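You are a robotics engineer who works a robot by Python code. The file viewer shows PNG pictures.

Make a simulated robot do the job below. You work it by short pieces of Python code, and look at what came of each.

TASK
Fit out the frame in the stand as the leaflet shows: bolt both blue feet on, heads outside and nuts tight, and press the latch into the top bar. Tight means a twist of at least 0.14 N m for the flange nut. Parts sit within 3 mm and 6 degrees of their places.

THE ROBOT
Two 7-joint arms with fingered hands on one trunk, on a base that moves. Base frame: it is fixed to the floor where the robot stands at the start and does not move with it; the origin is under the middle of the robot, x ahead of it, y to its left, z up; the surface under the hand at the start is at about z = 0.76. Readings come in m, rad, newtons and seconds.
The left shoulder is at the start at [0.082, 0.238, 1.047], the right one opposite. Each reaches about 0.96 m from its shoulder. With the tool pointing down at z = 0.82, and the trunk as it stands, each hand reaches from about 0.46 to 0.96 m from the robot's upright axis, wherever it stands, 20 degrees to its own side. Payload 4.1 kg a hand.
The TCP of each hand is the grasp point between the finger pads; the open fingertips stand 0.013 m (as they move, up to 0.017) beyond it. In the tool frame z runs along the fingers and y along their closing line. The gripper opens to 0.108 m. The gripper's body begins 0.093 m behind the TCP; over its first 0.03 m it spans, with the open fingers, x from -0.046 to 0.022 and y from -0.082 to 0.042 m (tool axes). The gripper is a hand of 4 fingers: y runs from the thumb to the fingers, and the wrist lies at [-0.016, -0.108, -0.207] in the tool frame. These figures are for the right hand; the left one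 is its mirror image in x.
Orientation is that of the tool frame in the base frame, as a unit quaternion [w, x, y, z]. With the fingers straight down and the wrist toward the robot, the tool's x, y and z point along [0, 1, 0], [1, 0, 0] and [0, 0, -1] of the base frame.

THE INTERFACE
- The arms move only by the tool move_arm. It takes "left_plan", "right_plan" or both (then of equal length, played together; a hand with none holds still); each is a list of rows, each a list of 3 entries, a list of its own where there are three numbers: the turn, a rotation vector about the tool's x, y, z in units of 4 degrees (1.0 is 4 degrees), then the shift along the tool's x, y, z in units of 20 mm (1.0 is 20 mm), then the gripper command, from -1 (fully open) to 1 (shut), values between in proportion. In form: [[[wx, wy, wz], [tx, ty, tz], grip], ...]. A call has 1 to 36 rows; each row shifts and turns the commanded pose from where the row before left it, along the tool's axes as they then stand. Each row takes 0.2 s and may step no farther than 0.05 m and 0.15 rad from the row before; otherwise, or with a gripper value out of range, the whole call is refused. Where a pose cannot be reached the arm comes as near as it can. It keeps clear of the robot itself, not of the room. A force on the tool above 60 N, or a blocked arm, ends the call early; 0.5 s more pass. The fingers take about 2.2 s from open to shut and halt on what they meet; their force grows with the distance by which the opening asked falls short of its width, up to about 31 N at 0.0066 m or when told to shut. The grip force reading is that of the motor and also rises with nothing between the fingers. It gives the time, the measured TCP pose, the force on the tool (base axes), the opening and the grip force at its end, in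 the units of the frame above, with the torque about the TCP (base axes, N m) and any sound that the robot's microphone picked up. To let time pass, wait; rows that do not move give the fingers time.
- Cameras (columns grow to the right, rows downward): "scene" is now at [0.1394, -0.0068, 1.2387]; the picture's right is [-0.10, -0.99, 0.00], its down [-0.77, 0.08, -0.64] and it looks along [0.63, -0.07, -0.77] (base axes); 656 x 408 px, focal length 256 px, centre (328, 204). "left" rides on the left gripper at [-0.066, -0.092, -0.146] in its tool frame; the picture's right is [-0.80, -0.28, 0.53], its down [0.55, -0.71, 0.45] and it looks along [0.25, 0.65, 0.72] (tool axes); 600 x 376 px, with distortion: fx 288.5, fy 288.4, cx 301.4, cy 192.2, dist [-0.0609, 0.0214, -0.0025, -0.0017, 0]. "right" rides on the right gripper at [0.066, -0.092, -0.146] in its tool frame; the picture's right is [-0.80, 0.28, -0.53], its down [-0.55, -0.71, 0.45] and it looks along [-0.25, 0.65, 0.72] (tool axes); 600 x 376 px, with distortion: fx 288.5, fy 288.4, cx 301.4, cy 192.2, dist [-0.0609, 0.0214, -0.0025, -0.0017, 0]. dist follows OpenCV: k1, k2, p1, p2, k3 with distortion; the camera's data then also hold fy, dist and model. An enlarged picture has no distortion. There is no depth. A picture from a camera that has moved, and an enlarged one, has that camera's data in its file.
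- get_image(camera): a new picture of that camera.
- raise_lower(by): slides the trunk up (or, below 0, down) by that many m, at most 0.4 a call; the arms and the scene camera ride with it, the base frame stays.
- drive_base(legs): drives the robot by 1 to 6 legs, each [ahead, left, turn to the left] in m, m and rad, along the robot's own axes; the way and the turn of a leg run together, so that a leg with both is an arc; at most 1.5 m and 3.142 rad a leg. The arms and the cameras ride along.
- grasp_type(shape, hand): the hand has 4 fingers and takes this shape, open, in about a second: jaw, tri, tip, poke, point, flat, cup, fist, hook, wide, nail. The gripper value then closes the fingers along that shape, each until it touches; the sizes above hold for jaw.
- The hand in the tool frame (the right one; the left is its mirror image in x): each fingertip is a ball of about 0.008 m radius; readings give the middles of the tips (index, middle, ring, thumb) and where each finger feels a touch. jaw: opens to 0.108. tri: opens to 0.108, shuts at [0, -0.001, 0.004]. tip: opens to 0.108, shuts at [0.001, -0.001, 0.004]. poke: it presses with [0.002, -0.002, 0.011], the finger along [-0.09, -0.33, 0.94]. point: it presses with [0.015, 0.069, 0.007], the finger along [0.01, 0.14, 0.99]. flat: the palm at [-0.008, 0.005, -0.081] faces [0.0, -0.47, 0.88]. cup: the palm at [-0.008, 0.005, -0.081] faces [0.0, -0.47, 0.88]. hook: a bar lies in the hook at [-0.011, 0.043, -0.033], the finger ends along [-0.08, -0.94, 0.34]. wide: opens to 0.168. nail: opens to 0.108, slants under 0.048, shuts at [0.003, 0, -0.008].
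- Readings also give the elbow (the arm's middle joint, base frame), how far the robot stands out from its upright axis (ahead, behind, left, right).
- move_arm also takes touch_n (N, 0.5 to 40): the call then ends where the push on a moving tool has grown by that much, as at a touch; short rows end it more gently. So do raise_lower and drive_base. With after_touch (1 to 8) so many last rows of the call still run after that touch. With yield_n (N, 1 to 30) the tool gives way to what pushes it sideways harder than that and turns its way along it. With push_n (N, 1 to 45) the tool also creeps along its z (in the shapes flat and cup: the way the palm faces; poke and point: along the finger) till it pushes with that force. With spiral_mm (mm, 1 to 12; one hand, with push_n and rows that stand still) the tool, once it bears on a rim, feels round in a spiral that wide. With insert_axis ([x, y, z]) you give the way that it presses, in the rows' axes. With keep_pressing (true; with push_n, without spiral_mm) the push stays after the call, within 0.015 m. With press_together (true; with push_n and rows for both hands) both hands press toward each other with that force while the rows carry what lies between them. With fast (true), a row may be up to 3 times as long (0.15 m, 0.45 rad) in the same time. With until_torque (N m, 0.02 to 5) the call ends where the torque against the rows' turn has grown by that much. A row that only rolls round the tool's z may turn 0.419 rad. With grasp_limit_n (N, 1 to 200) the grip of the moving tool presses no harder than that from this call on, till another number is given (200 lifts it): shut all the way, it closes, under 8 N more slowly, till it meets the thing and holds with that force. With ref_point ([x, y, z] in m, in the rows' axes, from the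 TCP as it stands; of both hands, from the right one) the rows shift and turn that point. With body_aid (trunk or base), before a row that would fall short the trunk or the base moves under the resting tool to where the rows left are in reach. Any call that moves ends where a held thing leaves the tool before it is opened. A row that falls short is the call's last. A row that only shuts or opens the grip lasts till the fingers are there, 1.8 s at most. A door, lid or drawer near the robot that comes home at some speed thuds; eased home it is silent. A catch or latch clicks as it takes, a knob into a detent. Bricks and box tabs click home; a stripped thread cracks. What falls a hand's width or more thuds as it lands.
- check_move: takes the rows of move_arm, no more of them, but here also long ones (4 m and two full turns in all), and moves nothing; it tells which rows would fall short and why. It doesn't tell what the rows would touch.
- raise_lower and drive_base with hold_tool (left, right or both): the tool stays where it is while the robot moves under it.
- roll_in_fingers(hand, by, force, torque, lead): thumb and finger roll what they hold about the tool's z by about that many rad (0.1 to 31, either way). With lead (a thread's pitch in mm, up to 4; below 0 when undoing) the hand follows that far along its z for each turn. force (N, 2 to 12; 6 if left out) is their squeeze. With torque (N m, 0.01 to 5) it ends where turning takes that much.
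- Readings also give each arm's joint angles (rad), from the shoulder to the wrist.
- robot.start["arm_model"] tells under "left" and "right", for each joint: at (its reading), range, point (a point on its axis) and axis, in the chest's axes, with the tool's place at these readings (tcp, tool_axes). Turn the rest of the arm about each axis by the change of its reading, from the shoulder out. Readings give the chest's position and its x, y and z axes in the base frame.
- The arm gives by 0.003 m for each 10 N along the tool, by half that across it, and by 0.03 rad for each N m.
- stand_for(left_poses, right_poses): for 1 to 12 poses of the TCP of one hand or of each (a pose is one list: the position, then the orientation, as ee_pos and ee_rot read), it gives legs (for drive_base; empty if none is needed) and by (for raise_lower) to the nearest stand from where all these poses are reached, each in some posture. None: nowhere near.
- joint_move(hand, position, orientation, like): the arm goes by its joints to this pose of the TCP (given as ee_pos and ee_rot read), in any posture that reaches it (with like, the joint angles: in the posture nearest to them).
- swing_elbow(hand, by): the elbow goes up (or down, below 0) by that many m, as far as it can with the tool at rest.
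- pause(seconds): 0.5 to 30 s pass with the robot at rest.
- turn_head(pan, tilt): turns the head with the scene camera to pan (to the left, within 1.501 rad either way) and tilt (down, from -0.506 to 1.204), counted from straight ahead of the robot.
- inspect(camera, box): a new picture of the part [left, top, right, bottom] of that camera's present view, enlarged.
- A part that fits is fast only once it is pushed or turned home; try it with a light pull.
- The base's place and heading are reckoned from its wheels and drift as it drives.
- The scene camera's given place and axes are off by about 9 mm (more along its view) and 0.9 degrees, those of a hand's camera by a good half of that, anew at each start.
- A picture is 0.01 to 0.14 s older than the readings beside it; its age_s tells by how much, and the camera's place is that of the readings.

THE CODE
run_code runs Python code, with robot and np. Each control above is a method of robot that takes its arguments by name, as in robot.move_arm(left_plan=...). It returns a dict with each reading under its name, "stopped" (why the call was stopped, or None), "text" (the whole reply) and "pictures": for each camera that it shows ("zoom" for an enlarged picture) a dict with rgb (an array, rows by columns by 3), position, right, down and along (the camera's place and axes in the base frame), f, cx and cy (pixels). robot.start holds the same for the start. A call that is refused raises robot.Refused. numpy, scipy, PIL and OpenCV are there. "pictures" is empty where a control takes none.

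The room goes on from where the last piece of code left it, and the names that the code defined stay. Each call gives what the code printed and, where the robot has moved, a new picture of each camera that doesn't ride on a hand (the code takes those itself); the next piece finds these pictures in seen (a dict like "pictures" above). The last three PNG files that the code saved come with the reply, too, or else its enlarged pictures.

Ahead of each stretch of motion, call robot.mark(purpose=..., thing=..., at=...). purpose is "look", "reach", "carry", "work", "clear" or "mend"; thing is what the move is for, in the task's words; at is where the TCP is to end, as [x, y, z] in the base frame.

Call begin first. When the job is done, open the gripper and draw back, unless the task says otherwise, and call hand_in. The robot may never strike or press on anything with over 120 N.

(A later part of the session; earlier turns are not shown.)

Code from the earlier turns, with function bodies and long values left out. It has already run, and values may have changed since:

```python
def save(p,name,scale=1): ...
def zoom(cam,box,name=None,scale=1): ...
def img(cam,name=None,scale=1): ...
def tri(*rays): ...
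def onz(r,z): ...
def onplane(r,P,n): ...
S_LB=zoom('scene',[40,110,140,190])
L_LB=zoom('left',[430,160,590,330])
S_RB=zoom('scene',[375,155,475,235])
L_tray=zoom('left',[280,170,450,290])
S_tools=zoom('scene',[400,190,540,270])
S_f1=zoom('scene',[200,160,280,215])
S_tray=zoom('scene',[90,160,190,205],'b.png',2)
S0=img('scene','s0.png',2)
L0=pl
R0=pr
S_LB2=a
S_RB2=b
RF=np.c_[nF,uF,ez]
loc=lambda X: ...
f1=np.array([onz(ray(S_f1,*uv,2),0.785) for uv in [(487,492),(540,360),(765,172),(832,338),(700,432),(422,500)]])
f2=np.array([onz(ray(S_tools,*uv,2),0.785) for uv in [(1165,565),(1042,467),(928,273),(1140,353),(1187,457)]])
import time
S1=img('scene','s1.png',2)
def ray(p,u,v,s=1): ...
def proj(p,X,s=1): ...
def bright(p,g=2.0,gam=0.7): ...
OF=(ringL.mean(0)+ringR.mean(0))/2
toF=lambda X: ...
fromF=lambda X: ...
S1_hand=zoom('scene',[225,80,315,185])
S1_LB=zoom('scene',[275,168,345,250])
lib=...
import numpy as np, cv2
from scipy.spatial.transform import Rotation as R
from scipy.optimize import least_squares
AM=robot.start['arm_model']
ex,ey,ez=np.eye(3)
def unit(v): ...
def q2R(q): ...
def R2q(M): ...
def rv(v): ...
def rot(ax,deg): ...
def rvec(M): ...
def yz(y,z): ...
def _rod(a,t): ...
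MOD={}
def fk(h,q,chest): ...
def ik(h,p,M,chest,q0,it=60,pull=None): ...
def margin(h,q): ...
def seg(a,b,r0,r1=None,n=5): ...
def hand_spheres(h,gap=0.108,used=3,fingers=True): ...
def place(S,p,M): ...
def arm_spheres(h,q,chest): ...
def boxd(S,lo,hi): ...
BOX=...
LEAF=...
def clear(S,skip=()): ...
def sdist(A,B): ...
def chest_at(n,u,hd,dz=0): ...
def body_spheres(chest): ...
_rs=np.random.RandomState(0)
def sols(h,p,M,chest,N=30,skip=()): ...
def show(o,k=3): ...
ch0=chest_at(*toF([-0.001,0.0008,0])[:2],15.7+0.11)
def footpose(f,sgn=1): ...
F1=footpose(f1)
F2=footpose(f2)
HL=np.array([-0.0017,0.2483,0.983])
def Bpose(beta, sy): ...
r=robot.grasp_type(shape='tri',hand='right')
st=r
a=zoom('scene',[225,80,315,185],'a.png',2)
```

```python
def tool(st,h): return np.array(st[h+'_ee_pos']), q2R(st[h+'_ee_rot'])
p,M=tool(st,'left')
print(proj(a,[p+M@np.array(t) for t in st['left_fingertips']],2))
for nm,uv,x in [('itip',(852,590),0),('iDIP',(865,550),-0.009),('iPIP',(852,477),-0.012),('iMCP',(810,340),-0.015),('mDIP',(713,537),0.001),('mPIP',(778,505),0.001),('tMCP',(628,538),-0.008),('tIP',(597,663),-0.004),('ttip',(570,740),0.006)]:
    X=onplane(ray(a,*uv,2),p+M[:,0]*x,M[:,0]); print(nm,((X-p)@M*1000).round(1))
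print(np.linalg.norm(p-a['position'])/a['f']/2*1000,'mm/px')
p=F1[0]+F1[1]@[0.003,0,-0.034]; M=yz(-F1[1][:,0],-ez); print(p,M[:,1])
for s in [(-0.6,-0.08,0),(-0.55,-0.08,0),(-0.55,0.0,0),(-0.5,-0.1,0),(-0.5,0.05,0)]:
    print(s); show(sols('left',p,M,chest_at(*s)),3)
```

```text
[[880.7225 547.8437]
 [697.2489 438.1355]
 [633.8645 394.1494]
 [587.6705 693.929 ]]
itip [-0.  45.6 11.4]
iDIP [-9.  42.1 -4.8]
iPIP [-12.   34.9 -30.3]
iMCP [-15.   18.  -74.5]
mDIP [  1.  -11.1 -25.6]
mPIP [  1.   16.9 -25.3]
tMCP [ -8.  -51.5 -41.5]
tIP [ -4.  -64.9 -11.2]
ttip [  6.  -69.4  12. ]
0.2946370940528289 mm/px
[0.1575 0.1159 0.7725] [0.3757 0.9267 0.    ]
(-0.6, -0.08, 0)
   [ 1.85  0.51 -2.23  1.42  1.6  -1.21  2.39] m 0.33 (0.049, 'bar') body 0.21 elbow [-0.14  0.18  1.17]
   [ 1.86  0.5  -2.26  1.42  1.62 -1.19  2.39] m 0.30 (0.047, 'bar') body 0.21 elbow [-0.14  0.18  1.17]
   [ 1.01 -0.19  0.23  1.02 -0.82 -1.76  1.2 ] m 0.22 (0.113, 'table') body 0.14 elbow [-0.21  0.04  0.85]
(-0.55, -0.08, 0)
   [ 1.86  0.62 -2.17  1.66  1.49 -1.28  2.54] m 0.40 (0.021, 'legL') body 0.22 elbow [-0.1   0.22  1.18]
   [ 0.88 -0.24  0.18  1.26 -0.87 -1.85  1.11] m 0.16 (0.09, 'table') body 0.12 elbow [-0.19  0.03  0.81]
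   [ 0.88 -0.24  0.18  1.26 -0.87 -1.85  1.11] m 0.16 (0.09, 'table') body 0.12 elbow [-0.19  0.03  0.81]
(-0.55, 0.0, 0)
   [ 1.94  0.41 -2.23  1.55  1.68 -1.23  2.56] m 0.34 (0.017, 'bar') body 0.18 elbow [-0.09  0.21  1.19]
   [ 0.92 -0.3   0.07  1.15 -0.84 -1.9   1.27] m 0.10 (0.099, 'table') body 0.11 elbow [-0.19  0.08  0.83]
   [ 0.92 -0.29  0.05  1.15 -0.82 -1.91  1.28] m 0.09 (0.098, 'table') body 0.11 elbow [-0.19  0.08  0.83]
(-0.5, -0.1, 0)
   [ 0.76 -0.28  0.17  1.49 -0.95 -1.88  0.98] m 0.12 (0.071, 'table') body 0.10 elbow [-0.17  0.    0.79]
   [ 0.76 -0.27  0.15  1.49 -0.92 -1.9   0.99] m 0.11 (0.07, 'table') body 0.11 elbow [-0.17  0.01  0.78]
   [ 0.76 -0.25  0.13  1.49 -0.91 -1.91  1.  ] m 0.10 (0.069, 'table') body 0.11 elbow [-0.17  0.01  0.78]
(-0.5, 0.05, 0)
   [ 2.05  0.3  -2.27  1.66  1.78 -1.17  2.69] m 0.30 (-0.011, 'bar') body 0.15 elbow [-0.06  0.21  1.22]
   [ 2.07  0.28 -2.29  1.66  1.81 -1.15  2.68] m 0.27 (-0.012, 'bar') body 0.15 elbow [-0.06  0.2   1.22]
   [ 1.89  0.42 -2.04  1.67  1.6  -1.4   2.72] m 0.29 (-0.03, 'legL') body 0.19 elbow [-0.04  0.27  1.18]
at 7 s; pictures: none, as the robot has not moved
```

```python
lib2=r'''
from scipy.interpolate import CubicSpline, PchipInterpolator
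from scipy.spatial.transform import RotationSpline
def hand_spheres(h,gap=0.108,used=1,fingers=True):
    S=[seg([-0.012,0.005,-0.095],[-0.016,-0.075,-0.165],0.034,0.04,4),seg([0.01,0.028,-0.082],[-0.035,0.028,-0.082],0.015,n=3),
       np.array([[0.069,-0.100,-0.155,0.031]]),seg([0.02,-0.095,-0.165],[0.05,-0.1,-0.16],0.015,n=2)]
    if fingers:
        for i,x in enumerate([0.009 if used>1 else 0.001,-0.01,-0.028]):
            if i<used:
                y=gap/2+0.008; ym=0.024+0.45*(y-0.008)
                S+=[seg([x+0.003,0.03,-0.08],[x,ym,-0.038],0.010,0.010,3),seg([x,ym,-0.038],[x,y,0.004],0.010,0.008,7)]
            else:
                S+=[seg([x,0.03,-0.08],[x,0.029,-0.033],0.01,n=4),seg([x,0.029,-0.033],[x,0.001,-0.031],0.01,n=4),seg([x,0.001,-0.031],[x,-0.006,-0.052],0.009,n=3)]
        y=-(gap/2+0.008); ym=-0.028+0.35*(y+0.008)
        S+=[seg([0.004,-0.025,-0.09],[0.004,ym,-0.05],0.018,0.013,3),seg([0.004,ym,-0.05],[0,y,0.003],0.012,0.008,8)]
    S=np.vstack(S)
    if h=='left': S[:,0]*=-1
    return S
def tool(st,h): return np.array(st[h+'_ee_pos'],float), q2R(st[h+'_ee_rot'])
def g_of(gap): return float(np.clip(1-2*gap/0.108,-1,1))
def prof(n,flat=0.6):
    t=(np.arange(n)+0.5)/n; a=(1-flat)/2
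    v=np.minimum(1,np.minimum(t,1-t)/a)**0.8+0.03; s=np.cumsum(v); return s/s[-1]
def curve(way,vm=0.04,wm=0.12):
    P=np.array([w[0] for w in way],float); Rs=R.from_matrix(np.array([w[1] for w in way]))
    d=[max(np.linalg.norm(P[i+1]-P[i])/vm,(Rs[i].inv()*Rs[i+1]).magnitude()/wm,1e-3) for i in range(len(way)-1)]
    T=np.r_[0,np.cumsum(d)]
    if len(way)==2:
        w=(Rs[0].inv()*Rs[1]).as_rotvec()
        f=lambda t:(P[0]+(P[1]-P[0])*t/T[-1],(Rs[0]*R.from_rotvec(w*t/T[-1])).as_matrix())
    else:
        cp=PchipInterpolator(T,P); cr=RotationSpline(T,Rs); f=lambda t:(cp(t),cr(t).as_matrix())
    return f,T[-1]
def path(way,vm=0.04,wm=0.12,n=None,flat=0.6):
    f,T=curve(way,vm,wm); fixed=n is not None
    n=n or max(2,int(np.ceil(T/(0.5+flat/2))))
    while True:
        ps=[f(s*T) for s in prof(n,flat)]; al=[way[0][:2]]+ps
        ok=all(np.linalg.norm(b[0]-a[0])<0.0495 and np.linalg.norm(rvec(a[1].T@b[1]))<0.148 for a,b in zip(al,al[1:]))
        if ok: return ps
        if fixed: raise ValueError('too few rows')
        n+=1
def rows_of(p0,ps,g):
    out=[]; p,M=p0[:2]; gs=g if np.ndim(g) else [g]*len(ps)
    for (q,N),gi in zip(ps,gs):
        out.append([(np.degrees(rvec(M.T@N))/4).tolist(),(M.T@(q-p)/0.02).tolist(),float(gi)]); p,M=q,N
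    return out
class Fr: pass
W=Fr()   # frame F in the robot's base frame
W.R=RF.copy(); W.O=OF.copy()
def B(pose): return (W.R@np.array(pose[0],float)+W.O, W.R@pose[1])
def Fp(pose): return (W.R.T@(np.array(pose[0],float)-W.O), W.R.T@pose[1])
def toF(X): return (np.array(X)-W.O)@W.R
def fromF(X): return np.array(X)@W.R.T+W.O
def toolF(h): return Fp(tool(st,h))
def chestF():
    U,_,Vt=np.linalg.svd(np.array(st['chest axes']).T); return Fp((st['chest position'],U@Vt))
def qnow(h): return np.array(st[h+'_joint angles'])
def sim(h,ps,q0=None,ch=None,gap=0.108,used=1,skip=(),verbose=True,every=3,pull=None):
    q=qnow(h) if q0 is None else q0; ch=ch or chestF(); res=[]
    for i,(p,M) in enumerate(ps):
        q,e=ik(h,p,M,ch,q,it=20,pull=pull); S=arm_spheres(h,q,ch)
        res.append((q,e,margin(h,q),clear(S),clear(place(hand_spheres(h,gap,used),p,M),skip),sdist(S[4:],body_spheres(ch))))
        if verbose and (i%every==0 or i==len(ps)-1): print(i,p.round(3),q.round(2),'e%.3f m%.2f'%res[-1][1:3],res[-1][3],res[-1][4],'b%.2f'%res[-1][5],fk(h,q,ch)[2][3].round(2))
    print(h,'rows',len(ps),'min margin %.2f'%min(r[2] for r in res),'arm',min(r[3] for r in res),'hand',min(r[4] for r in res),'err %.4f'%max(r[1] for r in res))
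    return q
LOG=[]
def upd(r):
    global st
    st=r; LOG.append({k:v for k,v in r.items() if k!='pictures'}); return r
def rep(hs=('left','right')):
    print('t',st['t'],'stopped:',st['stopped'],[ (k,v) for k,v in st.items() if 'sound' in k or 'touch' in k or 'heard' in k])
    for h in hs:
        p,M=toolF(h); print(h,'F',p,'y',M[:,1].round(3),'z',M[:,2].round(3),'gap',st[h+'_finger_gap'],'gf',st[h+'_grip_force'],'force(F)',(np.array(st[h+'_force'])@W.R).round(1),'tq',(np.array(st[h+'_torque'])@W.R).round(2),'q',qnow(h).round(2),'elbow',toF(st[h+'_elbow']).round(2))
def plans(left=None,right=None,gl=None,gr=None):
    kw={}
    for h,ps,g in (('left',left,gl),('right',right,gr)):
        if ps is not None: kw[h+'_plan']=rows_of(toolF(h),ps,g)
    return kw
def run(left=None,right=None,gl=None,gr=None,**k):
    kw=plans(left,right,gl,gr); n=len(next(iter(kw.values()))); m=int(np.ceil(n/36)); sz=int(np.ceil(n/m))
    for i in range(0,n,sz):
        r=upd(robot.move_arm(**{a:b[i:i+sz] for a,b in kw.items()},**k))
        if r['stopped']: break
    return r
def chk(left=None,right=None,gl=None,gr=None):
    kw=plans(left,right,gl,gr); n=len(next(iter(kw.values())))
    if n>36:
        idx=np.unique(np.round(np.linspace(0,n-1,36)).astype(int)); sub=lambda a:(None if a is None else ([a[i] for i in idx] if np.ndim(a[0] if isinstance(a,list) and np.isscalar(a[0]) else 0)==0 and isinstance(a,list) else a))
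        kw=plans(sub(left),sub(right),sub(gl),sub(gr))
    print(robot.check_move(**kw)['text'])
SNAP=[]; STAND=[0]
def mosaic(cam,k=3):
    Wd,Ht=(656,408) if cam=='scene' else (600,376)
    tiles=[]
    for j in range(k):
        for i in range(k):
            tiles.append(zoom(cam,[round(i*Wd/k),round(j*Ht/k),round((i+1)*Wd/k),round((j+1)*Ht/k)]))
    f=tiles[0]['f']; x0=min(-t['cx']*f/t['f'] for t in tiles); y0=min(-t['cy']*f/t['f'] for t in tiles)
    x1=max((Wd-t['cx'])*f/t['f'] for t in tiles); y1=max((Ht-t['cy'])*f/t['f'] for t in tiles)
    sz=(int(x1-x0),int(y1-y0)); out=np.zeros((sz[1],sz[0],3),np.uint8)
    for t in tiles:
        s=f/t['f']; A=np.array([[s,0,-x0-s*t['cx']+0.5*s-0.5],[0,s,-y0-s*t['cy']+0.5*s-0.5]])
        w=cv2.warpAffine(t['rgb'],A,sz,flags=cv2.INTER_CUBIC,borderMode=cv2.BORDER_REPLICATE); m=cv2.warpAffine(np.ones((Ht,Wd),np.uint8),A,sz,flags=cv2.INTER_NEAREST)
        m=cv2.dilate(m,np.ones((3,3),np.uint8))>0; out[m]=w[m]
    p={k_:tiles[0][k_] for k_ in ('position','right','down','along')}; p.update(rgb=out,f=f,cx=-x0,cy=-y0,cam=cam,stand=STAND[0],st={k_:v for k_,v in st.items() if k_!='pictures'})
    return p
def snap(*cams,k=3):
    for c in cams: SNAP.append(mosaic(c,k)); print('snap',len(SNAP)-1,c,SNAP[-1]['rgb'].shape)
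'''
open('lib2.py','w').write(lib2); exec(lib2)
t0=time.time(); snap('scene','left','right'); print(time.time()-t0)
p0=toolF('right')
ps=path([p0,([0.275,-0.25,0.985],p0[1]),([0.22,-0.42,0.975],rot(ez,-8)@p0[1]),([0.13,-0.53,0.96],rot(ez,-15.7)@p0[1])])
sim('right',ps,used=2,every=2)
chk(right=ps,gr=-1)
save(SNAP[1],'a.png',0.7)
```

```text
snap 0 scene (1222, 1965, 3)
snap 1 left (1125, 1794, 3)
snap 2 right (1125, 1794, 3)
41.96312212944031
0 [ 0.289 -0.069  0.986] [ 1.66  0.81 -1.15  1.54 -1.93  1.47 -2.06] e0.000 m0.54 (0.054, 'bar') (0.073, 'leaf') b0.26 [ 0.15 -0.44  1.16]
2 [ 0.287 -0.117  0.986] [ 1.62  0.93 -1.13  1.64 -1.9   1.45 -2.08] e0.000 m0.55 (0.053, 'bar') (0.087, 'leaf') b0.27 [ 0.14 -0.49  1.15]
4 [ 0.282 -0.19   0.985] [ 1.56  1.12 -1.1   1.77 -1.85  1.42 -2.14] e0.000 m0.59 (0.046, 'legR') (0.095, 'bar') b0.29 [ 0.12 -0.56  1.15]
6 [ 0.274 -0.261  0.985] [ 1.5   1.3  -1.07  1.87 -1.8   1.37 -2.2 ] e0.000 m0.63 (0.051, 'legR') (0.08, 'legR') b0.30 [ 0.08 -0.62  1.15]
8 [ 0.256 -0.332  0.982] [ 1.43  1.5  -1.05  1.96 -1.75  1.32 -2.24] e0.000 m0.55 (0.083, 'legR') (0.077, 'legR') b0.30 [ 0.03 -0.68  1.16]
10 [ 0.229 -0.4    0.977] [ 1.36  1.71 -1.04  2.06 -1.69  1.24 -2.27] e0.000 m0.46 (0.127, 'legR') (0.101, 'legR') b0.30 [-0.04 -0.72  1.17]
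12 [ 0.195 -0.461  0.971] [ 1.29  1.93 -1.06  2.14 -1.63  1.14 -2.3 ] e0.000 m0.37 (0.171, 'legR') (0.138, 'legR') b0.30 [-0.11 -0.75  1.18]
14 [ 0.151 -0.51   0.963] [ 1.26  2.16 -1.13  2.23 -1.58  1.01 -2.36] e0.000 m0.28 (0.19, 'brR') (0.176, 'legR') b0.28 [-0.2  -0.76  1.2 ]
16 [ 0.13 -0.53  0.96] [ 1.25  2.26 -1.17  2.27 -1.55  0.96 -2.4 ] e0.000 m0.25 (0.19, 'brR') (0.191, 'table') b0.27 [-0.23 -0.75  1.21]
right rows 17 min margin 0.25 arm (0.044, 'legR') hand (0.073, 'leaf') err 0.0002
every row is in reach
right fingertips at the last pose, as now bent (base frame): [[0.453, -0.457, 0.957], [0.448, -0.476, 0.957], [0.376, -0.474, 1.02], [0.331, -0.44, 0.959]]
at 28 s; pictures: scene, a.png
```

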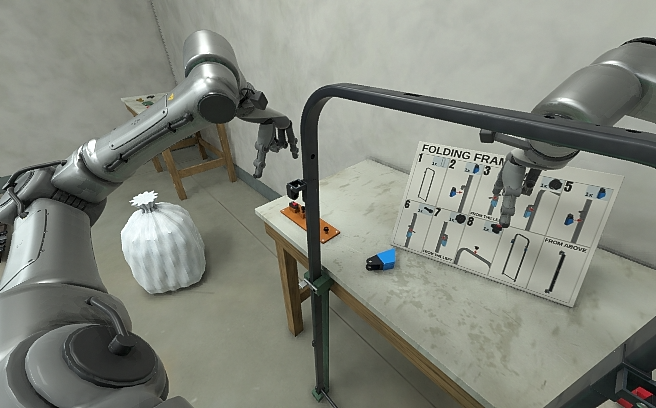

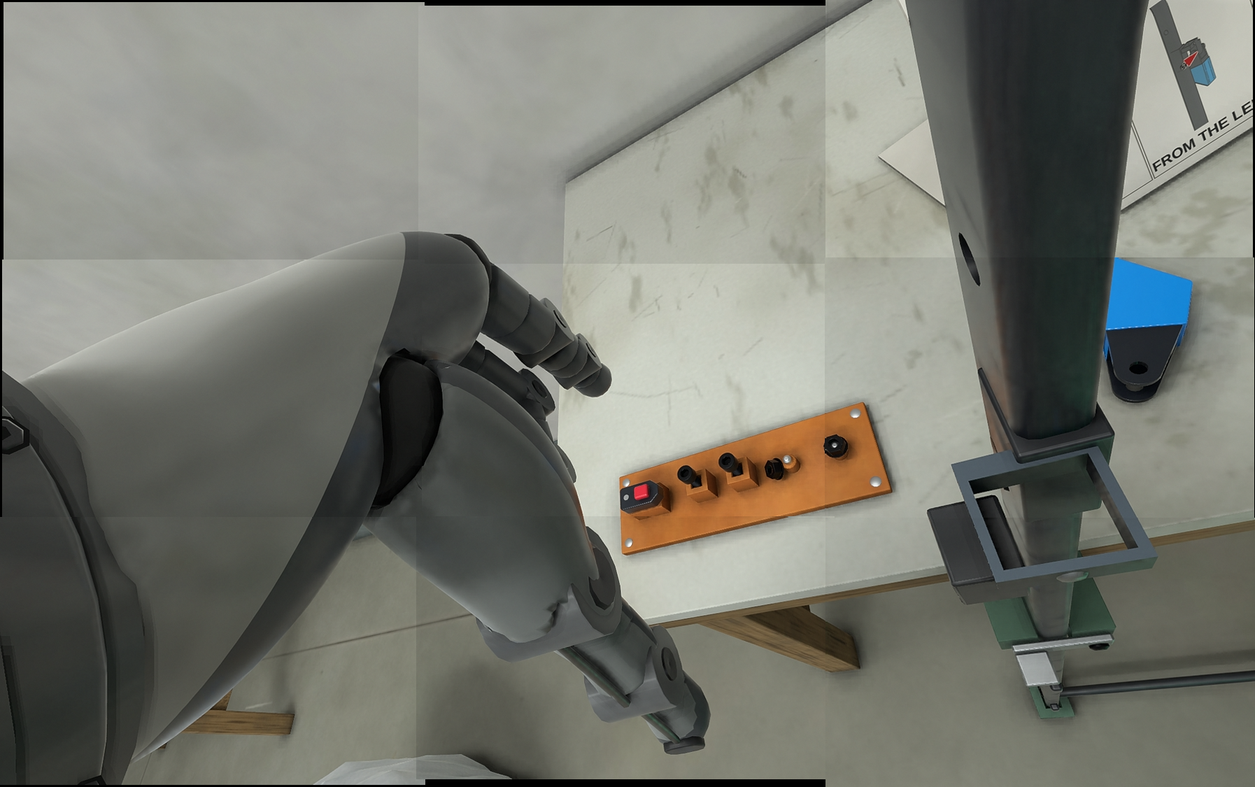

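```python
p0=toolF('right')
ps=path([p0,([0.278,-0.25,0.985],p0[1]),([0.215,-0.43,0.975],rot(ez,-6)@p0[1])])
qs=sim('right',ps,used=2,verbose=False)
robot.mark(purpose='reach',thing='blue foot',at=B(ps[-1])[0].tolist())
r=run(right=ps,gr=g_of(0.07)); rep(['right']); print(qs.round(2)); print(r['text'])
snap('right')
```

```text
right rows 12 min margin 0.43 arm (0.046, 'legR') hand (0.074, 'leaf') err 0.0002
t 31.7 stopped: None []
right F [ 0.212  -0.4307  0.9759] y [0.985 0.171 0.003] z [ 0.003 -0.002 -1.   ] gap 0.0702 gf 0.0 force(F) [ 0.4 -0.2 -0.5] tq [-0.01  0.02 -0.01] q [ 1.3   1.84 -1.02  2.1  -1.64  1.17 -2.34] elbow [-0.08 -0.74  1.17]
[ 1.32  1.82 -1.05  2.09 -1.64  1.16 -2.35]
t: 31.7
left_ee_pos: [0.5352, 0.4125, 1.0241]
left_ee_rot: [-0.001, 0.707, 0.707, 0.0]
left_force: [-0.6, 0.1, -0.8]
left_torque: [0.01, -0.02, 0.0]
left_finger_gap: 0.1007
left_grip_force: 0.1
left_shape: tip
left_fingertips: [[-0.0003, 0.0607, 0.0031], [0.0088, -0.0043, -0.0499], [0.0263, -0.0082, -0.0601], [0.006, -0.0606, 0.0022]]
left_joint angles: [0.6, 1.445, 0.007, 2.239, 1.388, -1.641, 0.824]
left_elbow: [0.1981, 0.6041, 1.0414]
right_ee_pos: [0.4979, -0.377, 0.9759]
right_ee_rot: [0.002, 0.742, 0.67, 0.0]
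right_force: [0.3, -0.3, -0.5]
right_torque: [0.0, 0.02, -0.01]
right_finger_gap: 0.0702
right_grip_force: 0.0
right_shape: tri
right_fingertips: [[0.0085, 0.0427, 0.0043], [-0.0088, 0.0441, 0.0031], [-0.0279, -0.0071, -0.0596], [-0.0054, -0.0436, 0.0033]]
right_joint angles: [1.297, 1.838, -1.018, 2.103, -1.635, 1.166, -2.344]
right_elbow: [0.1346, -0.5947, 1.1743]
right joints allow a turn about the tool's z of: [5.585, -0.349]
trunk travel left (down, up): [-0.55, 0.39]
robot x, y, heading: [-0.001, 0.0008, 0.002]
stands out: [0.604, 0.289, 0.683, 0.678]
chest position: [0.0029, -0.0002, 1.0432]
chest axes: [[1.0, -0.0001, -0.0027], [0.0001, 1.0, -0.0001], [0.0027, 0.0001, 1.0]]
head pan, tilt: [0.548, 0.602]
snap 3 right (1125, 1794, 3)
at 37 s; pictures: scene, 080_zoom.png, 081_zoom.png, 082_zoom.png
```

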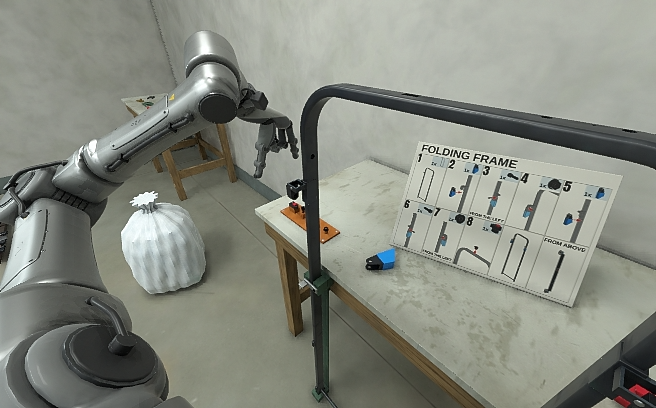

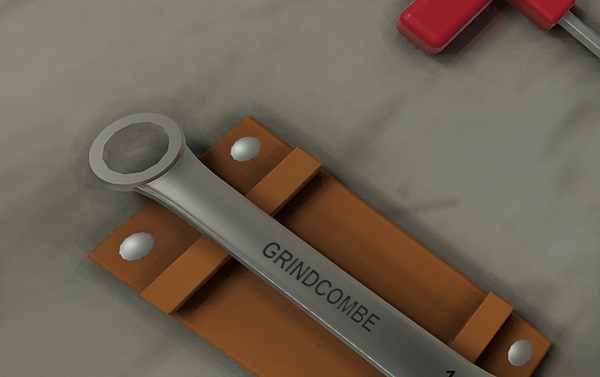

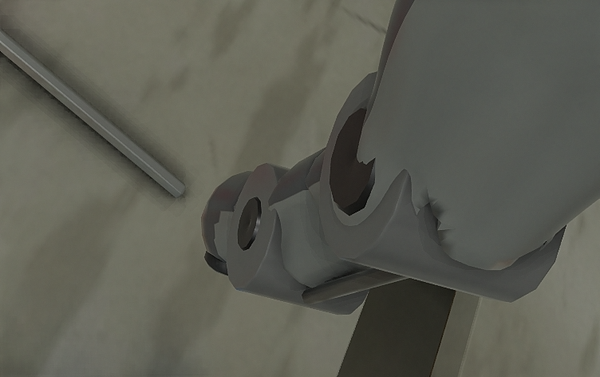

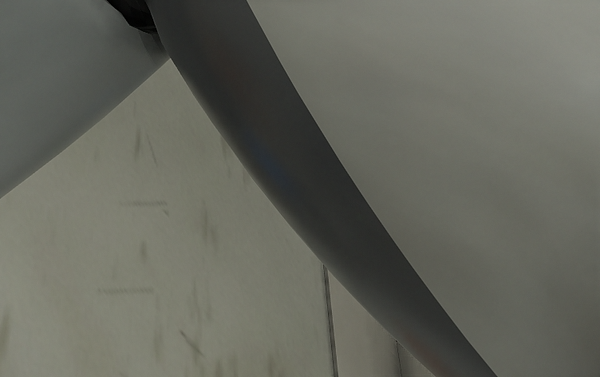

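```python
def snap(*cams,k=3,out=None):
    for c in cams:
        SNAP.append(mosaic(c,k)); print('snap',len(SNAP)-1,c)
        save(SNAP[-1],(out or 'snap_'+c+'.png'),0.66*3/k)
snap('scene')
a=zoom('scene',[470,160,570,235],'a.png',2)
save(SNAP[3],'b.png',0.7)
```

```text
snap 4 scene
at 45 s; pictures: snap_scene.png, a.png, b.png
```

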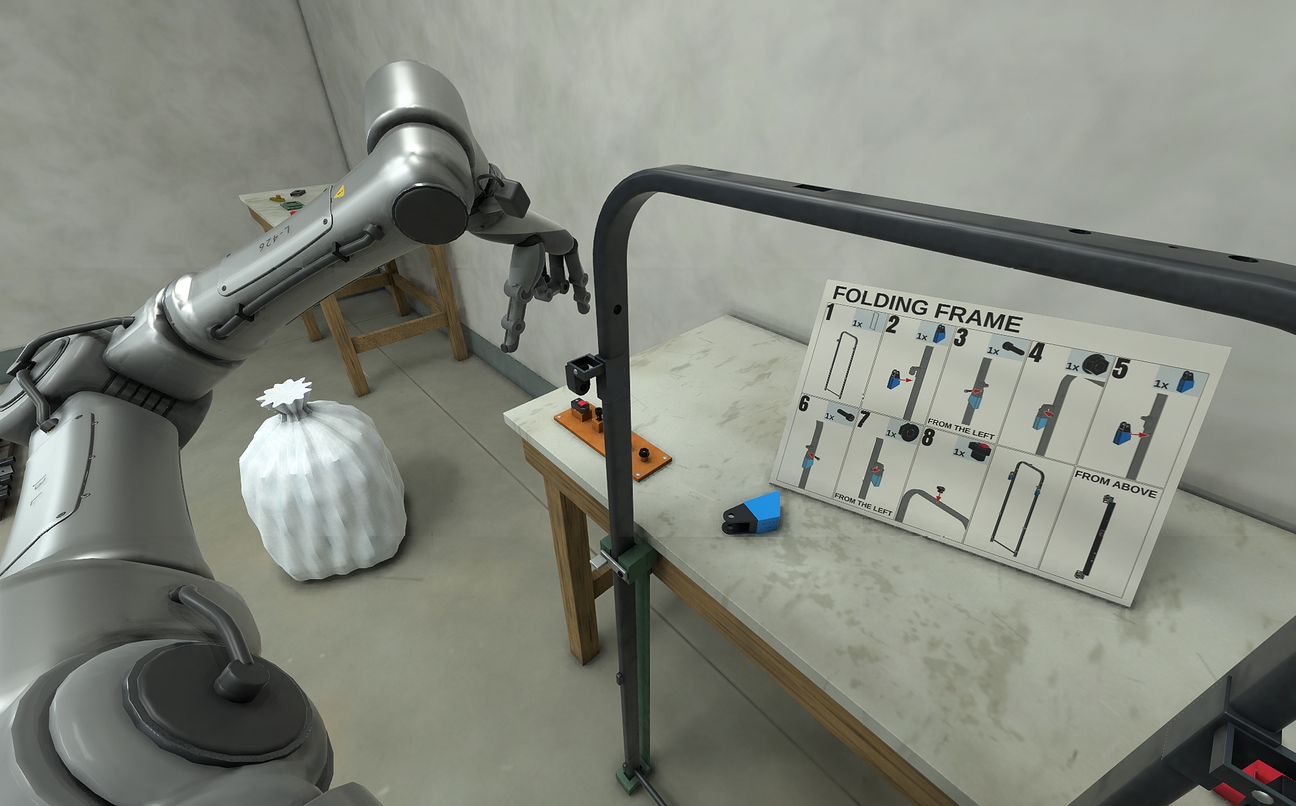

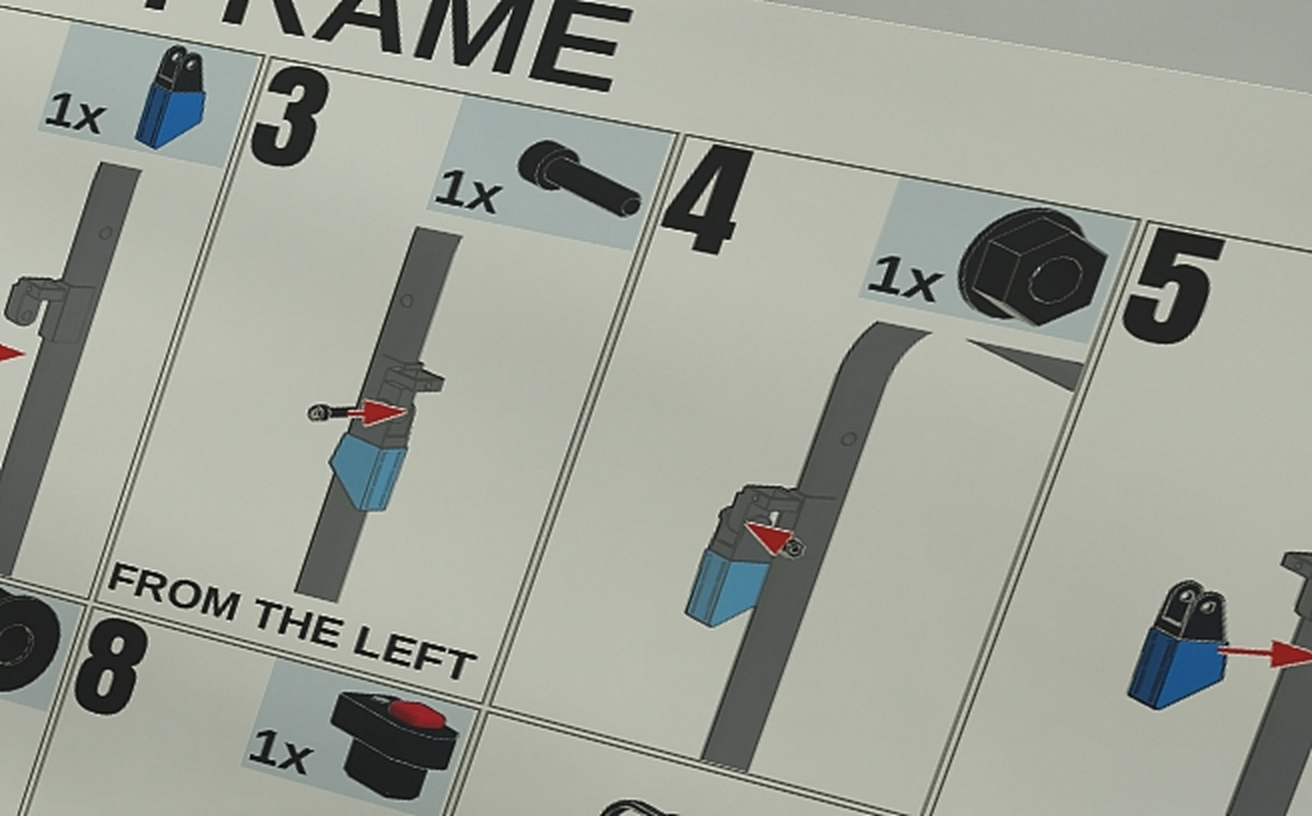

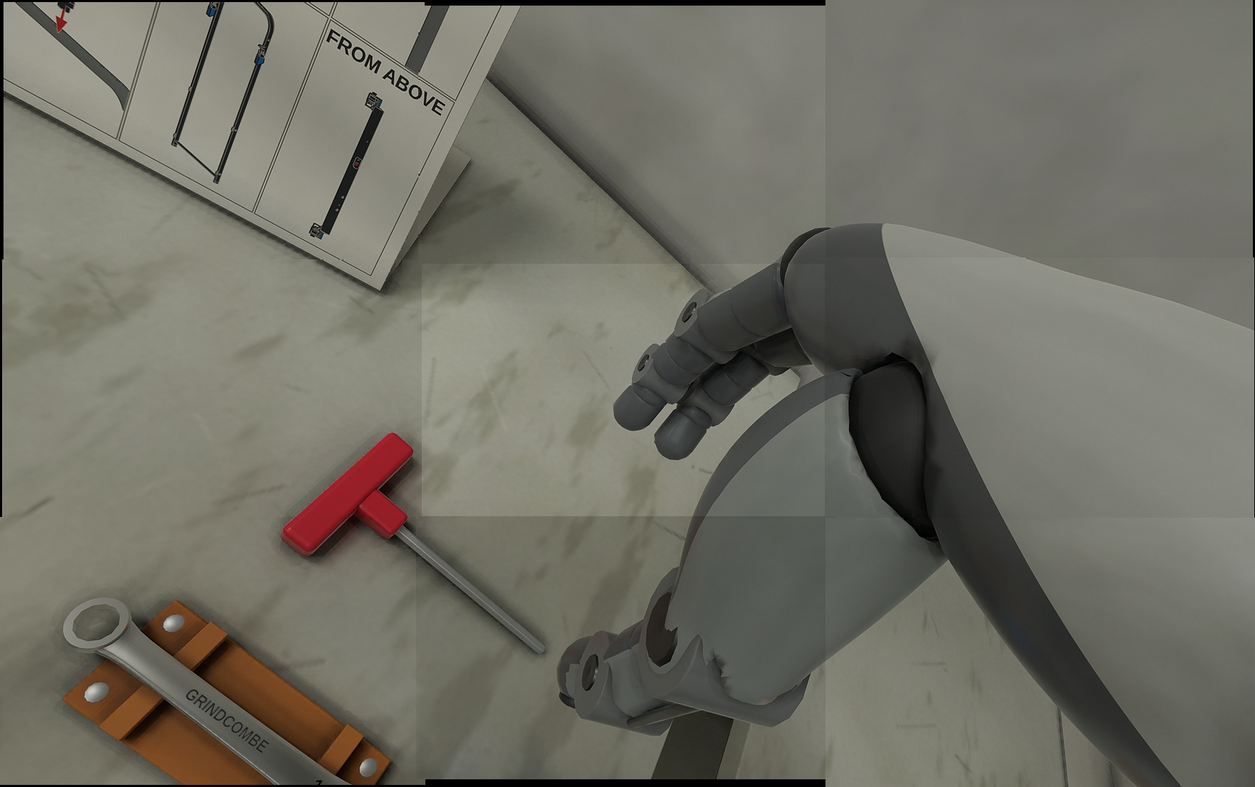

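```python
lib3=r'''
CAL={c:np.zeros(6) for c in ('scene','left','right')}
SOFF={0:np.zeros(3)}     # world = Rz(h)*(base-piv)+piv+[dx,dy]
SPIV={0:np.zeros(3)}
PL={'table':np.array([0.757]),'leaf':None}
def s_tf(s,off=None):
    o=SOFF[s] if off is None else off; Rz=rv([0,0,o[2]]); return Rz, SPIV[s]-Rz@SPIV[s]+np.array([o[0],o[1],0])
def cor(p,cam=None,cal=None,world=False,off=None):
    cam=cam or p['cam']; c=CAL[cam] if cal is None else cal
    U,_,Vt=np.linalg.svd(np.c_[p['right'],p['down'],p['along']]); Rc=U@Vt
    pos=np.array(p['position'])+Rc@c[:3]; Rc=Rc@rv(c[3:])
    if world:
        Rz,t=s_tf(p['stand'],off); pos=Rz@pos+t; Rc=Rz@Rc
    q=dict(p); q.update(position=pos,right=Rc[:,0],down=Rc[:,1],along=Rc[:,2]); return q
def dirs(p,uv):
    uv=np.atleast_2d(uv).astype(float)
    if p.get('dist') is not None:
        K=np.array([[p['f'],0,p['cx']],[0,p.get('fy',p['f']),p['cy']],[0,0,1]]); xy=cv2.undistortPoints(uv[:,None],K,np.array(p['dist']))[:,0]
    else: xy=(uv-[p['cx'],p['cy']])/p['f']
    return np.c_[xy,np.ones(len(xy))]
def plane_frame(name,par=None):
    par=PL[name] if par is None else par
    if name=='table': return np.array([OF[0],OF[1],par[0]]),RF
    return LO+LR[:,2]*par[0],LR@rv([par[1],par[2],0])
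GR={'table':(0.05,0.66,-0.57,0.57,0.0007),'leaf':(-0.21,0.21,0.0,0.30,0.0005)}
def ortho(p,name):
    O,Rm=plane_frame(name); a0,a1,b0,b1,d=GR[name]; pc=cor(p,world=True)
    A,Bq=np.meshgrid(np.arange(a0,a1,d),np.arange(b0,b1,d)); X=O+A.reshape(-1,1)*Rm[:,0]+Bq.reshape(-1,1)*Rm[:,1]
    uv=proj(pc,X); z=(X-pc['position'])@pc['along']; uv[z<0.05]=-100
    if name=='leaf' and (pc['position']-O)@Rm[:,2]<0.03: uv[:]=-100
    g=cv2.cvtColor(p['rgb'],cv2.COLOR_RGB2GRAY).astype(np.float32)
    mx=(uv[:,0]-0.5).reshape(A.shape).astype(np.float32); my=(uv[:,1]-0.5).reshape(A.shape).astype(np.float32)
    im=cv2.remap(g,mx,my,cv2.INTER_LINEAR); m=(mx>10)&(my>10)&(mx<g.shape[1]-10)&(my<g.shape[0]-10)&(im>(45 if name=='table' else -1))
    l=np.log(im+20); hp=cv2.GaussianBlur(l,(0,0),1.3)-cv2.GaussianBlur(l,(0,0),7)
    if name=='table':
        rgb=cv2.remap(p['rgb'],mx,my,cv2.INTER_LINEAR).astype(int); m&=(rgb.max(2)-rgb.min(2)<45); m&=cv2.dilate((np.abs(hp)>0.16).astype(np.uint8),np.ones((5,5)))==0
    return hp,m,pc
MATCH={}
def match(i,j,name,rad=0.025,half=26,thr=0.72,cache={}):
    (a,ma,pa),(b,mb,pb)=ORT[(i,name)],ORT[(j,name)]; a0,a1,b0,b1,d=GR[name]; O,Rm=plane_frame(name); rr=int(rad/d); out=[]
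    ea=cv2.erode(ma.astype(np.uint8),np.ones((2*half+1,2*half+1)),borderValue=0)
    for y in range(half,a.shape[0]-half,half+8):
        for x in range(half,a.shape[1]-half,half+8):
            if not ea[y,x] or not mb[y,x]: continue
            t=a[y-half:y+half+1,x-half:x+half+1]
            if t.std()<0.006: continue
            y0,x0=max(0,y-half-rr),max(0,x-half-rr); s=b[y0:y+half+rr+1,x0:x+half+rr+1]
            c=cv2.matchTemplate(s,t,cv2.TM_CCOEFF_NORMED); _,mv,_,(cx,cy)=cv2.minMaxLoc(c)
            if mv<thr or cx<3 or cy<3 or cx>=c.shape[1]-3 or cy>=c.shape[0]-3: continue
            c2=c.copy(); c2[max(0,cy-6):cy+7,max(0,cx-6):cx+7]=-1
            if c2.max()>mv-0.1: continue
            Hs=np.array([[c[cy,cx+1]-2*mv+c[cy,cx-1],(c[cy+1,cx+1]-c[cy+1,cx-1]-c[cy-1,cx+1]+c[cy-1,cx-1])/4],[0,c[cy+1,cx]-2*mv+c[cy-1,cx]]]); Hs[1,0]=Hs[0,1]
            if np.linalg.eigvalsh(Hs).max()>-0.008: continue
            dd=-np.linalg.solve(Hs,[(c[cy,cx+1]-c[cy,cx-1])/2,(c[cy+1,cx]-c[cy-1,cx])/2])
            xb,yb=x0+cx+half+dd[0],y0+cy+half+dd[1]
            X=lambda x_,y_:O+(a0+x_*d)*Rm[:,0]+(b0+y_*d)*Rm[:,1]
            out.append(np.r_[proj(pa,X(x,y))[0],proj(pb,X(xb,yb))[0]])
    if len(out)>=6:
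        out=np.array(out); Hh,inl=cv2.findHomography(dirs(SNAP[i],out[:,:2])[:,:2]*800,dirs(SNAP[j],out[:,2:])[:,:2]*800,cv2.RANSAC,1.5)
        if inl is not None and inl.sum()>=6:
            out=out[inl[:,0]>0]
            if len(out)>60: out=out[np.linspace(0,len(out)-1,60).astype(int)]
            MATCH[(i,j,name)]=out; return len(out)
    return 0
ORT={}
def match_new(idx,others=None,rad=0.025):
    others=list(range(len(SNAP))) if others is None else others
    for k in set(list(idx)+list(others)):
        for nm in GR: ORT[(k,nm)]=ortho(SNAP[k],nm)
    for i in idx:
        for j in others:
            if j==i or (j in idx and j>i): continue
            for nm in GR:
                n=match(i,j,nm,rad)
                if n: print((i,j,nm,n),end=' ')
    print(); ORT.clear()
PTS={}   # name -> list of (picture, u, v)  static points
KNOWN=[] # (picture, u, v, base-frame point, sigma m)
def ba(verbose=True,fixcal=False):
    cams=list(CAL); ss=[s for s in SOFF if s!=0]; pn=[k for k in PTS if len(PTS[k])>1]
    P0=[tri(*[ray(cor(p,world=True),u,v) for p,u,v in PTS[k]])[0] for k in pn]
    x0=np.concatenate([CAL[c] for c in cams]+[PL['table'],PL['leaf']]+[SOFF[s] for s in ss]+P0); c0=x0[:18].copy()
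    D={k:(dirs(SNAP[k[0]],m[:,:2]),dirs(SNAP[k[1]],m[:,2:])) for k,m in MATCH.items()}
    used=sorted(set([k[0] for k in MATCH]+[k[1] for k in MATCH]))
    def un(x):
        cal={c:x[6*i:6*i+6] for i,c in enumerate(cams)}; pl={'table':x[18:19],'leaf':x[19:22]}
        so={0:np.zeros(3)}; so.update({s:x[22+3*i:25+3*i] for i,s in enumerate(ss)}); return cal,pl,so,x[22+3*len(ss):].reshape(-1,3)
    def res(x,det=False):
        cal,pl,so,pts=un(x); out=[]; lab=[]
        cc=lambda p:cor(p,cal=cal[p['cam']],world=True,off=so[p['stand']])
        C={i:cc(SNAP[i]) for i in used}
        for k,(da,db) in D.items():
            O,Rm=plane_frame(k[2],pl[k[2]]); Xs=[]
            for i,d in ((k[0],da),(k[1],db)):
                c=C[i]; v=d@np.array([c['right'],c['down'],c['along']]); Xs.append(c['position']+v*((O-c['position'])@Rm[:,2]/(v@Rm[:,2]))[:,None])
            out.append(((Xs[0]-Xs[1])@Rm[:,:2]).ravel()/0.0005*np.sqrt(8/max(8,len(da)))); lab.append((k,(Xs[0]-Xs[1])@Rm[:,:2]))
        for k,X in zip(pn,pts):
            for p,u,v in PTS[k]:
                c=cc(p); e=(proj(c,X)[0]-[u,v])/c['f']*np.linalg.norm(X-c['position']); out.append(e/0.0005); lab.append(((k,p['cam'],p['stand']),e[None]))
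        for p,u,v,X,sg in KNOWN:
            c=cor(p,cal=cal[p['cam']]); e=(proj(c,X)[0]-[u,v])/c['f']*np.linalg.norm(X-c['position']); out.append(e/sg); lab.append((('known',p['cam']),e[None]))
        for i,c in enumerate(cams):
            f=1 if c=='scene' else 0.55; out.append(cal[c]/(f*np.array([0.005,0.005,0.008,0.009,0.009,0.009])))
        if fixcal: out.append((x[:18]-c0)/1e-5)
        for s in ss: out.append(so[s]/[0.05,0.05,0.05])
        out.append((pl['table']-0.76)/0.02); out.append(pl['leaf']/[0.05,0.3,0.3])
        return lab if det else np.concatenate(out)
    s=least_squares(res,x0,loss='soft_l1',f_scale=2.0,x_scale=0.001)
    cal,pl,so,pts=un(s.x); CAL.update(cal); PL.update(pl); SOFF.update(so)
    sd=np.sqrt(np.diag(np.linalg.inv(s.jac.T@s.jac)))
    if verbose:
        for i,c in enumerate(cams): print(c,(cal[c]*1000).round(1),'+-',(sd[6*i:6*i+6]*1000).round(1))
        print('table %.4f +- %.4f'%(pl['table'][0],sd[18]),'stands',{k:(v*1000).round(1).tolist() for k,v in so.items()})
        print([(k,round(float(np.sqrt((e**2).sum(1).mean())*1000),1)) for k,e in res(s.x,True) if verbose>1 or np.sqrt((e**2).sum(1).mean())>0.001])
    return dict(zip(pn,pts))
'''
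open('lib3.py','w').write(lib3); exec(lib3)
for p in (S0,S_LB,S_RB,S_LB2,S_RB2,S_tools,S_f1,S_tray,S1,S1_LB,S1_hand): p.update(cam='scene',stand=0)
for p in (L0,L_LB,L_tray): p.update(cam='left',stand=0)
R0.update(cam='right',stand=0)
bl=onz(ray(S1,782,488,2),0.762); br=onz(ray(S1,1143,612,2),0.762)
tl=tri(ray(S1,838,283,2),ray(SNAP[2],*(0,0)))[0]
e1=unit(br-bl)
# lean of the leaflet: top edge parallel and as long as the bottom edge
def f(x):
    e2=np.cos(x[0])*ez+np.sin(x[0])*np.cross(ez,e1)
    return np.r_[proj(S1,bl+e2*x[1],2)[0]-[838,283],proj(S1,br+e2*x[1],2)[0]-[1247,352]]
s=least_squares(f,[0.4,0.3]); print(np.degrees(s.x[0]),s.x[1],s.fun,np.linalg.norm(br-bl))
e2=np.cos(s.x[0])*ez+np.sin(s.x[0])*np.cross(ez,e1)
LO=(bl+br)/2; LR=np.c_[e1,e2,np.cross(e1,e2)]; PL['leaf']=np.zeros(3)
LEAF=np.array([toF(bl+(br-bl)*a+e2*s.x[1]*b) for a in np.linspace(0,1,22) for b in np.linspace(0,1,16)])
Sx=dict(S0); Sx['st']=None; SNAP.append(Sx)
match_new([1,2,3,4,5],[1,2,3,4,5],rad=0.03)
ba(2)
a=zoom('right',[135,30,205,125],'a.png',2)
```

```text
29.951988165501326 0.2902822779196134 [ 3.2923 -0.0941  0.4402  0.992 ] 0.405192489085441
(2, 1, 'table', 7) (2, 1, 'leaf', 11) (3, 2, 'table', 7) (3, 2, 'leaf', 7) (4, 1, 'table', 20) (4, 1, 'leaf', 6) (4, 2, 'table', 21) (4, 2, 'leaf', 60) (4, 3, 'table', 35) (4, 3, 'leaf', 23) (5, 1, 'table', 7) (5, 2, 'table', 9) (5, 2, 'leaf', 60) (5, 3, 'table', 16) (5, 3, 'leaf', 12) (5, 4, 'table', 60) (5, 4, 'leaf', 60) 
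scene [  3.   -2.  -18.6  12.9   7.    4.8] +- [0.9 1.5 1.4 0.6 0.6 0.5]
left [ -4.    2.1  -7.1  -9.9  -7.9 -10.8] +- [1.1 1.8 1.6 2.  2.  1.3]
right [-0.1 -1.4  7.   8.3 -3.3  5.4] +- [2.  0.7 1.1 0.9 0.7 0.3]
table 0.7588 +- 0.0019 stands {0: [0.0, 0.0, 0.0]}
[((2, 1, 'table'), 0.4), ((2, 1, 'leaf'), 0.2), ((3, 2, 'table'), 0.3), ((3, 2, 'leaf'), 0.4), ((4, 1, 'table'), 0.5), ((4, 1, 'leaf'), 0.7), ((4, 2, 'table'), 0.4), ((4, 2, 'leaf'), 0.3), ((4, 3, 'table'), 0.5), ((4, 3, 'leaf'), 0.3), ((5, 1, 'table'), 0.8), ((5, 2, 'table'), 0.5), ((5, 2, 'leaf'), 0.4), ((5, 3, 'table'), 0.5), ((5, 3, 'leaf'), 0.5), ((5, 4, 'table'), 0.6), ((5, 4, 'leaf'), 0.4)]
at 47 s; pictures: a.png
```

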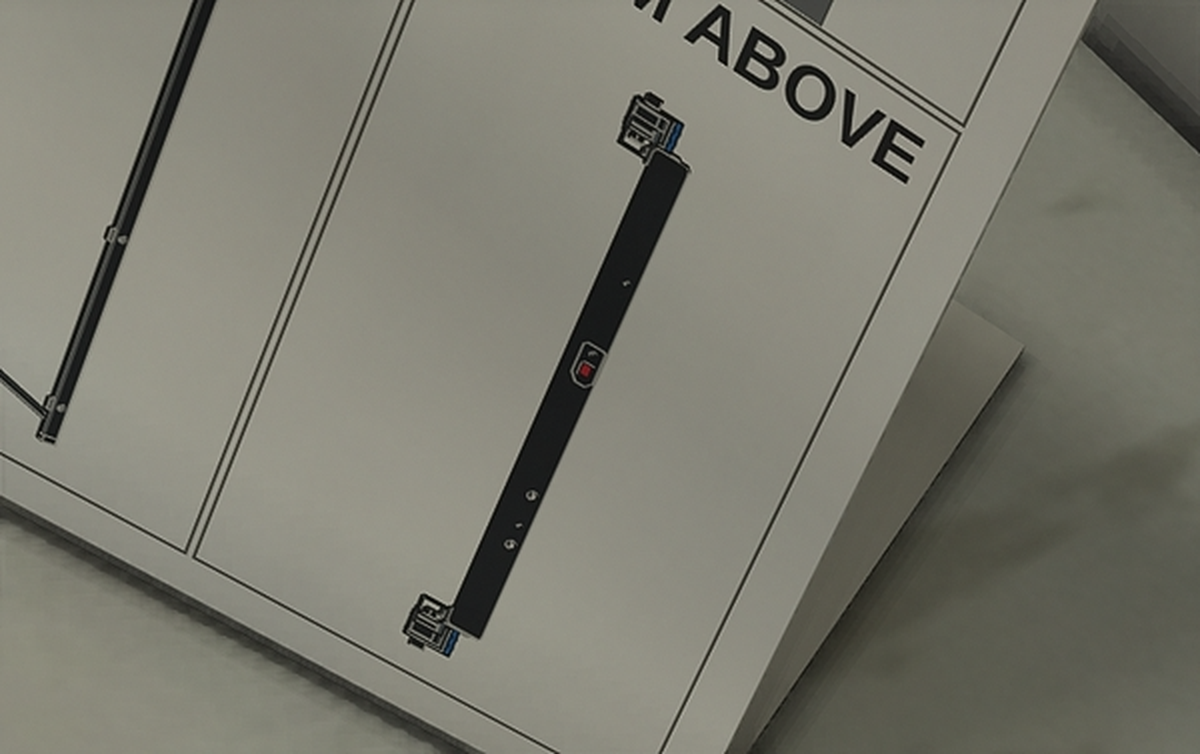

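```python
def tipsB(s,h):
    p,M=tool(s,h); return np.array(s[h+'_fingertips'])@M.T+p
def crop(p,c,w,s,g=1.0,h=None):
    h=h or w; x0,y0=int(c[0]-w/2),int(c[1]-h/2)
    A=np.array([[s,0,-x0*s+0.5*s-0.5],[0,s,-y0*s+0.5*s-0.5]],float)
    im=cv2.warpAffine(p['rgb'] if g==1 else bright(p,g,0.8),A,(int(w*s),int(h*s)),flags=cv2.INTER_CUBIC)
    q=dict(p); q.update(rgb=im,f=p['f']*s,cx=(p['cx']-x0)*s,cy=(p['cy']-y0)*s); return q
def circ(im,pc,X,r,col=(255,0,0)):
    d=unit(X-pc['position']); a=unit(np.cross(d,[0.3,0.2,1])); b=np.cross(d,a); t=np.linspace(0,2*np.pi,25)[:,None]
    for uv in proj(pc,X+r*(np.cos(t)*a+np.sin(t)*b)): cv2.circle(im,(int(uv[0]),int(uv[1])),1,col,-1)
    uv=proj(pc,X)[0]; cv2.drawMarker(im,(int(uv[0]),int(uv[1])),col,cv2.MARKER_CROSS,8,1)
def tipview(items,name='a.png'):
    ims=[];cs=[]
    for i,h,k in items:
        p=SNAP[i]; X=tipsB(p['st'],h)[k]; pc=cor(p); w=int(0.032/np.linalg.norm(X-pc['position'])*p['f'])
        c=crop(p,proj(pc,X)[0],w,400/w,g=1.6); im=np.zeros((400,400,3),np.uint8); t=c['rgb'][:400,:400]; im[:t.shape[0],:t.shape[1]]=t
        circ(im,cor(c),X,0.008); ims.append(im); cs.append((c,X))
    while len(ims)%3: ims.append(np.zeros((400,400,3),np.uint8))
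    save(np.vstack([np.hstack(ims[i:i+3]) for i in range(0,len(ims),3)]),name); return cs
cs=tipview([(1,'left',0),(3,'right',0),(3,'right',1),(2,'right',0),(4,'left',0),(4,'left',3)])
for a_,b_ in [((499,252),(540,275)),((648,290),(850,237)),((518,393),(973,469)),((336,370),(635,522))]:
    X,e=tri(ray(cor(S_LB),*a_,2),ray(cor(L_LB),*b_,2)); print(toF(X),e)
```

```text
[0.0166 0.2513 1.0276] [0.0004 0.0004]
[0.0123 0.2231 1.0274] [0.0003 0.0003]
[-0.0117  0.2234  1.027 ] [0.0005 0.0005]
[-0.0117  0.2515  1.0276] [0.0002 0.0002]
at 47 s; pictures: a.png
```

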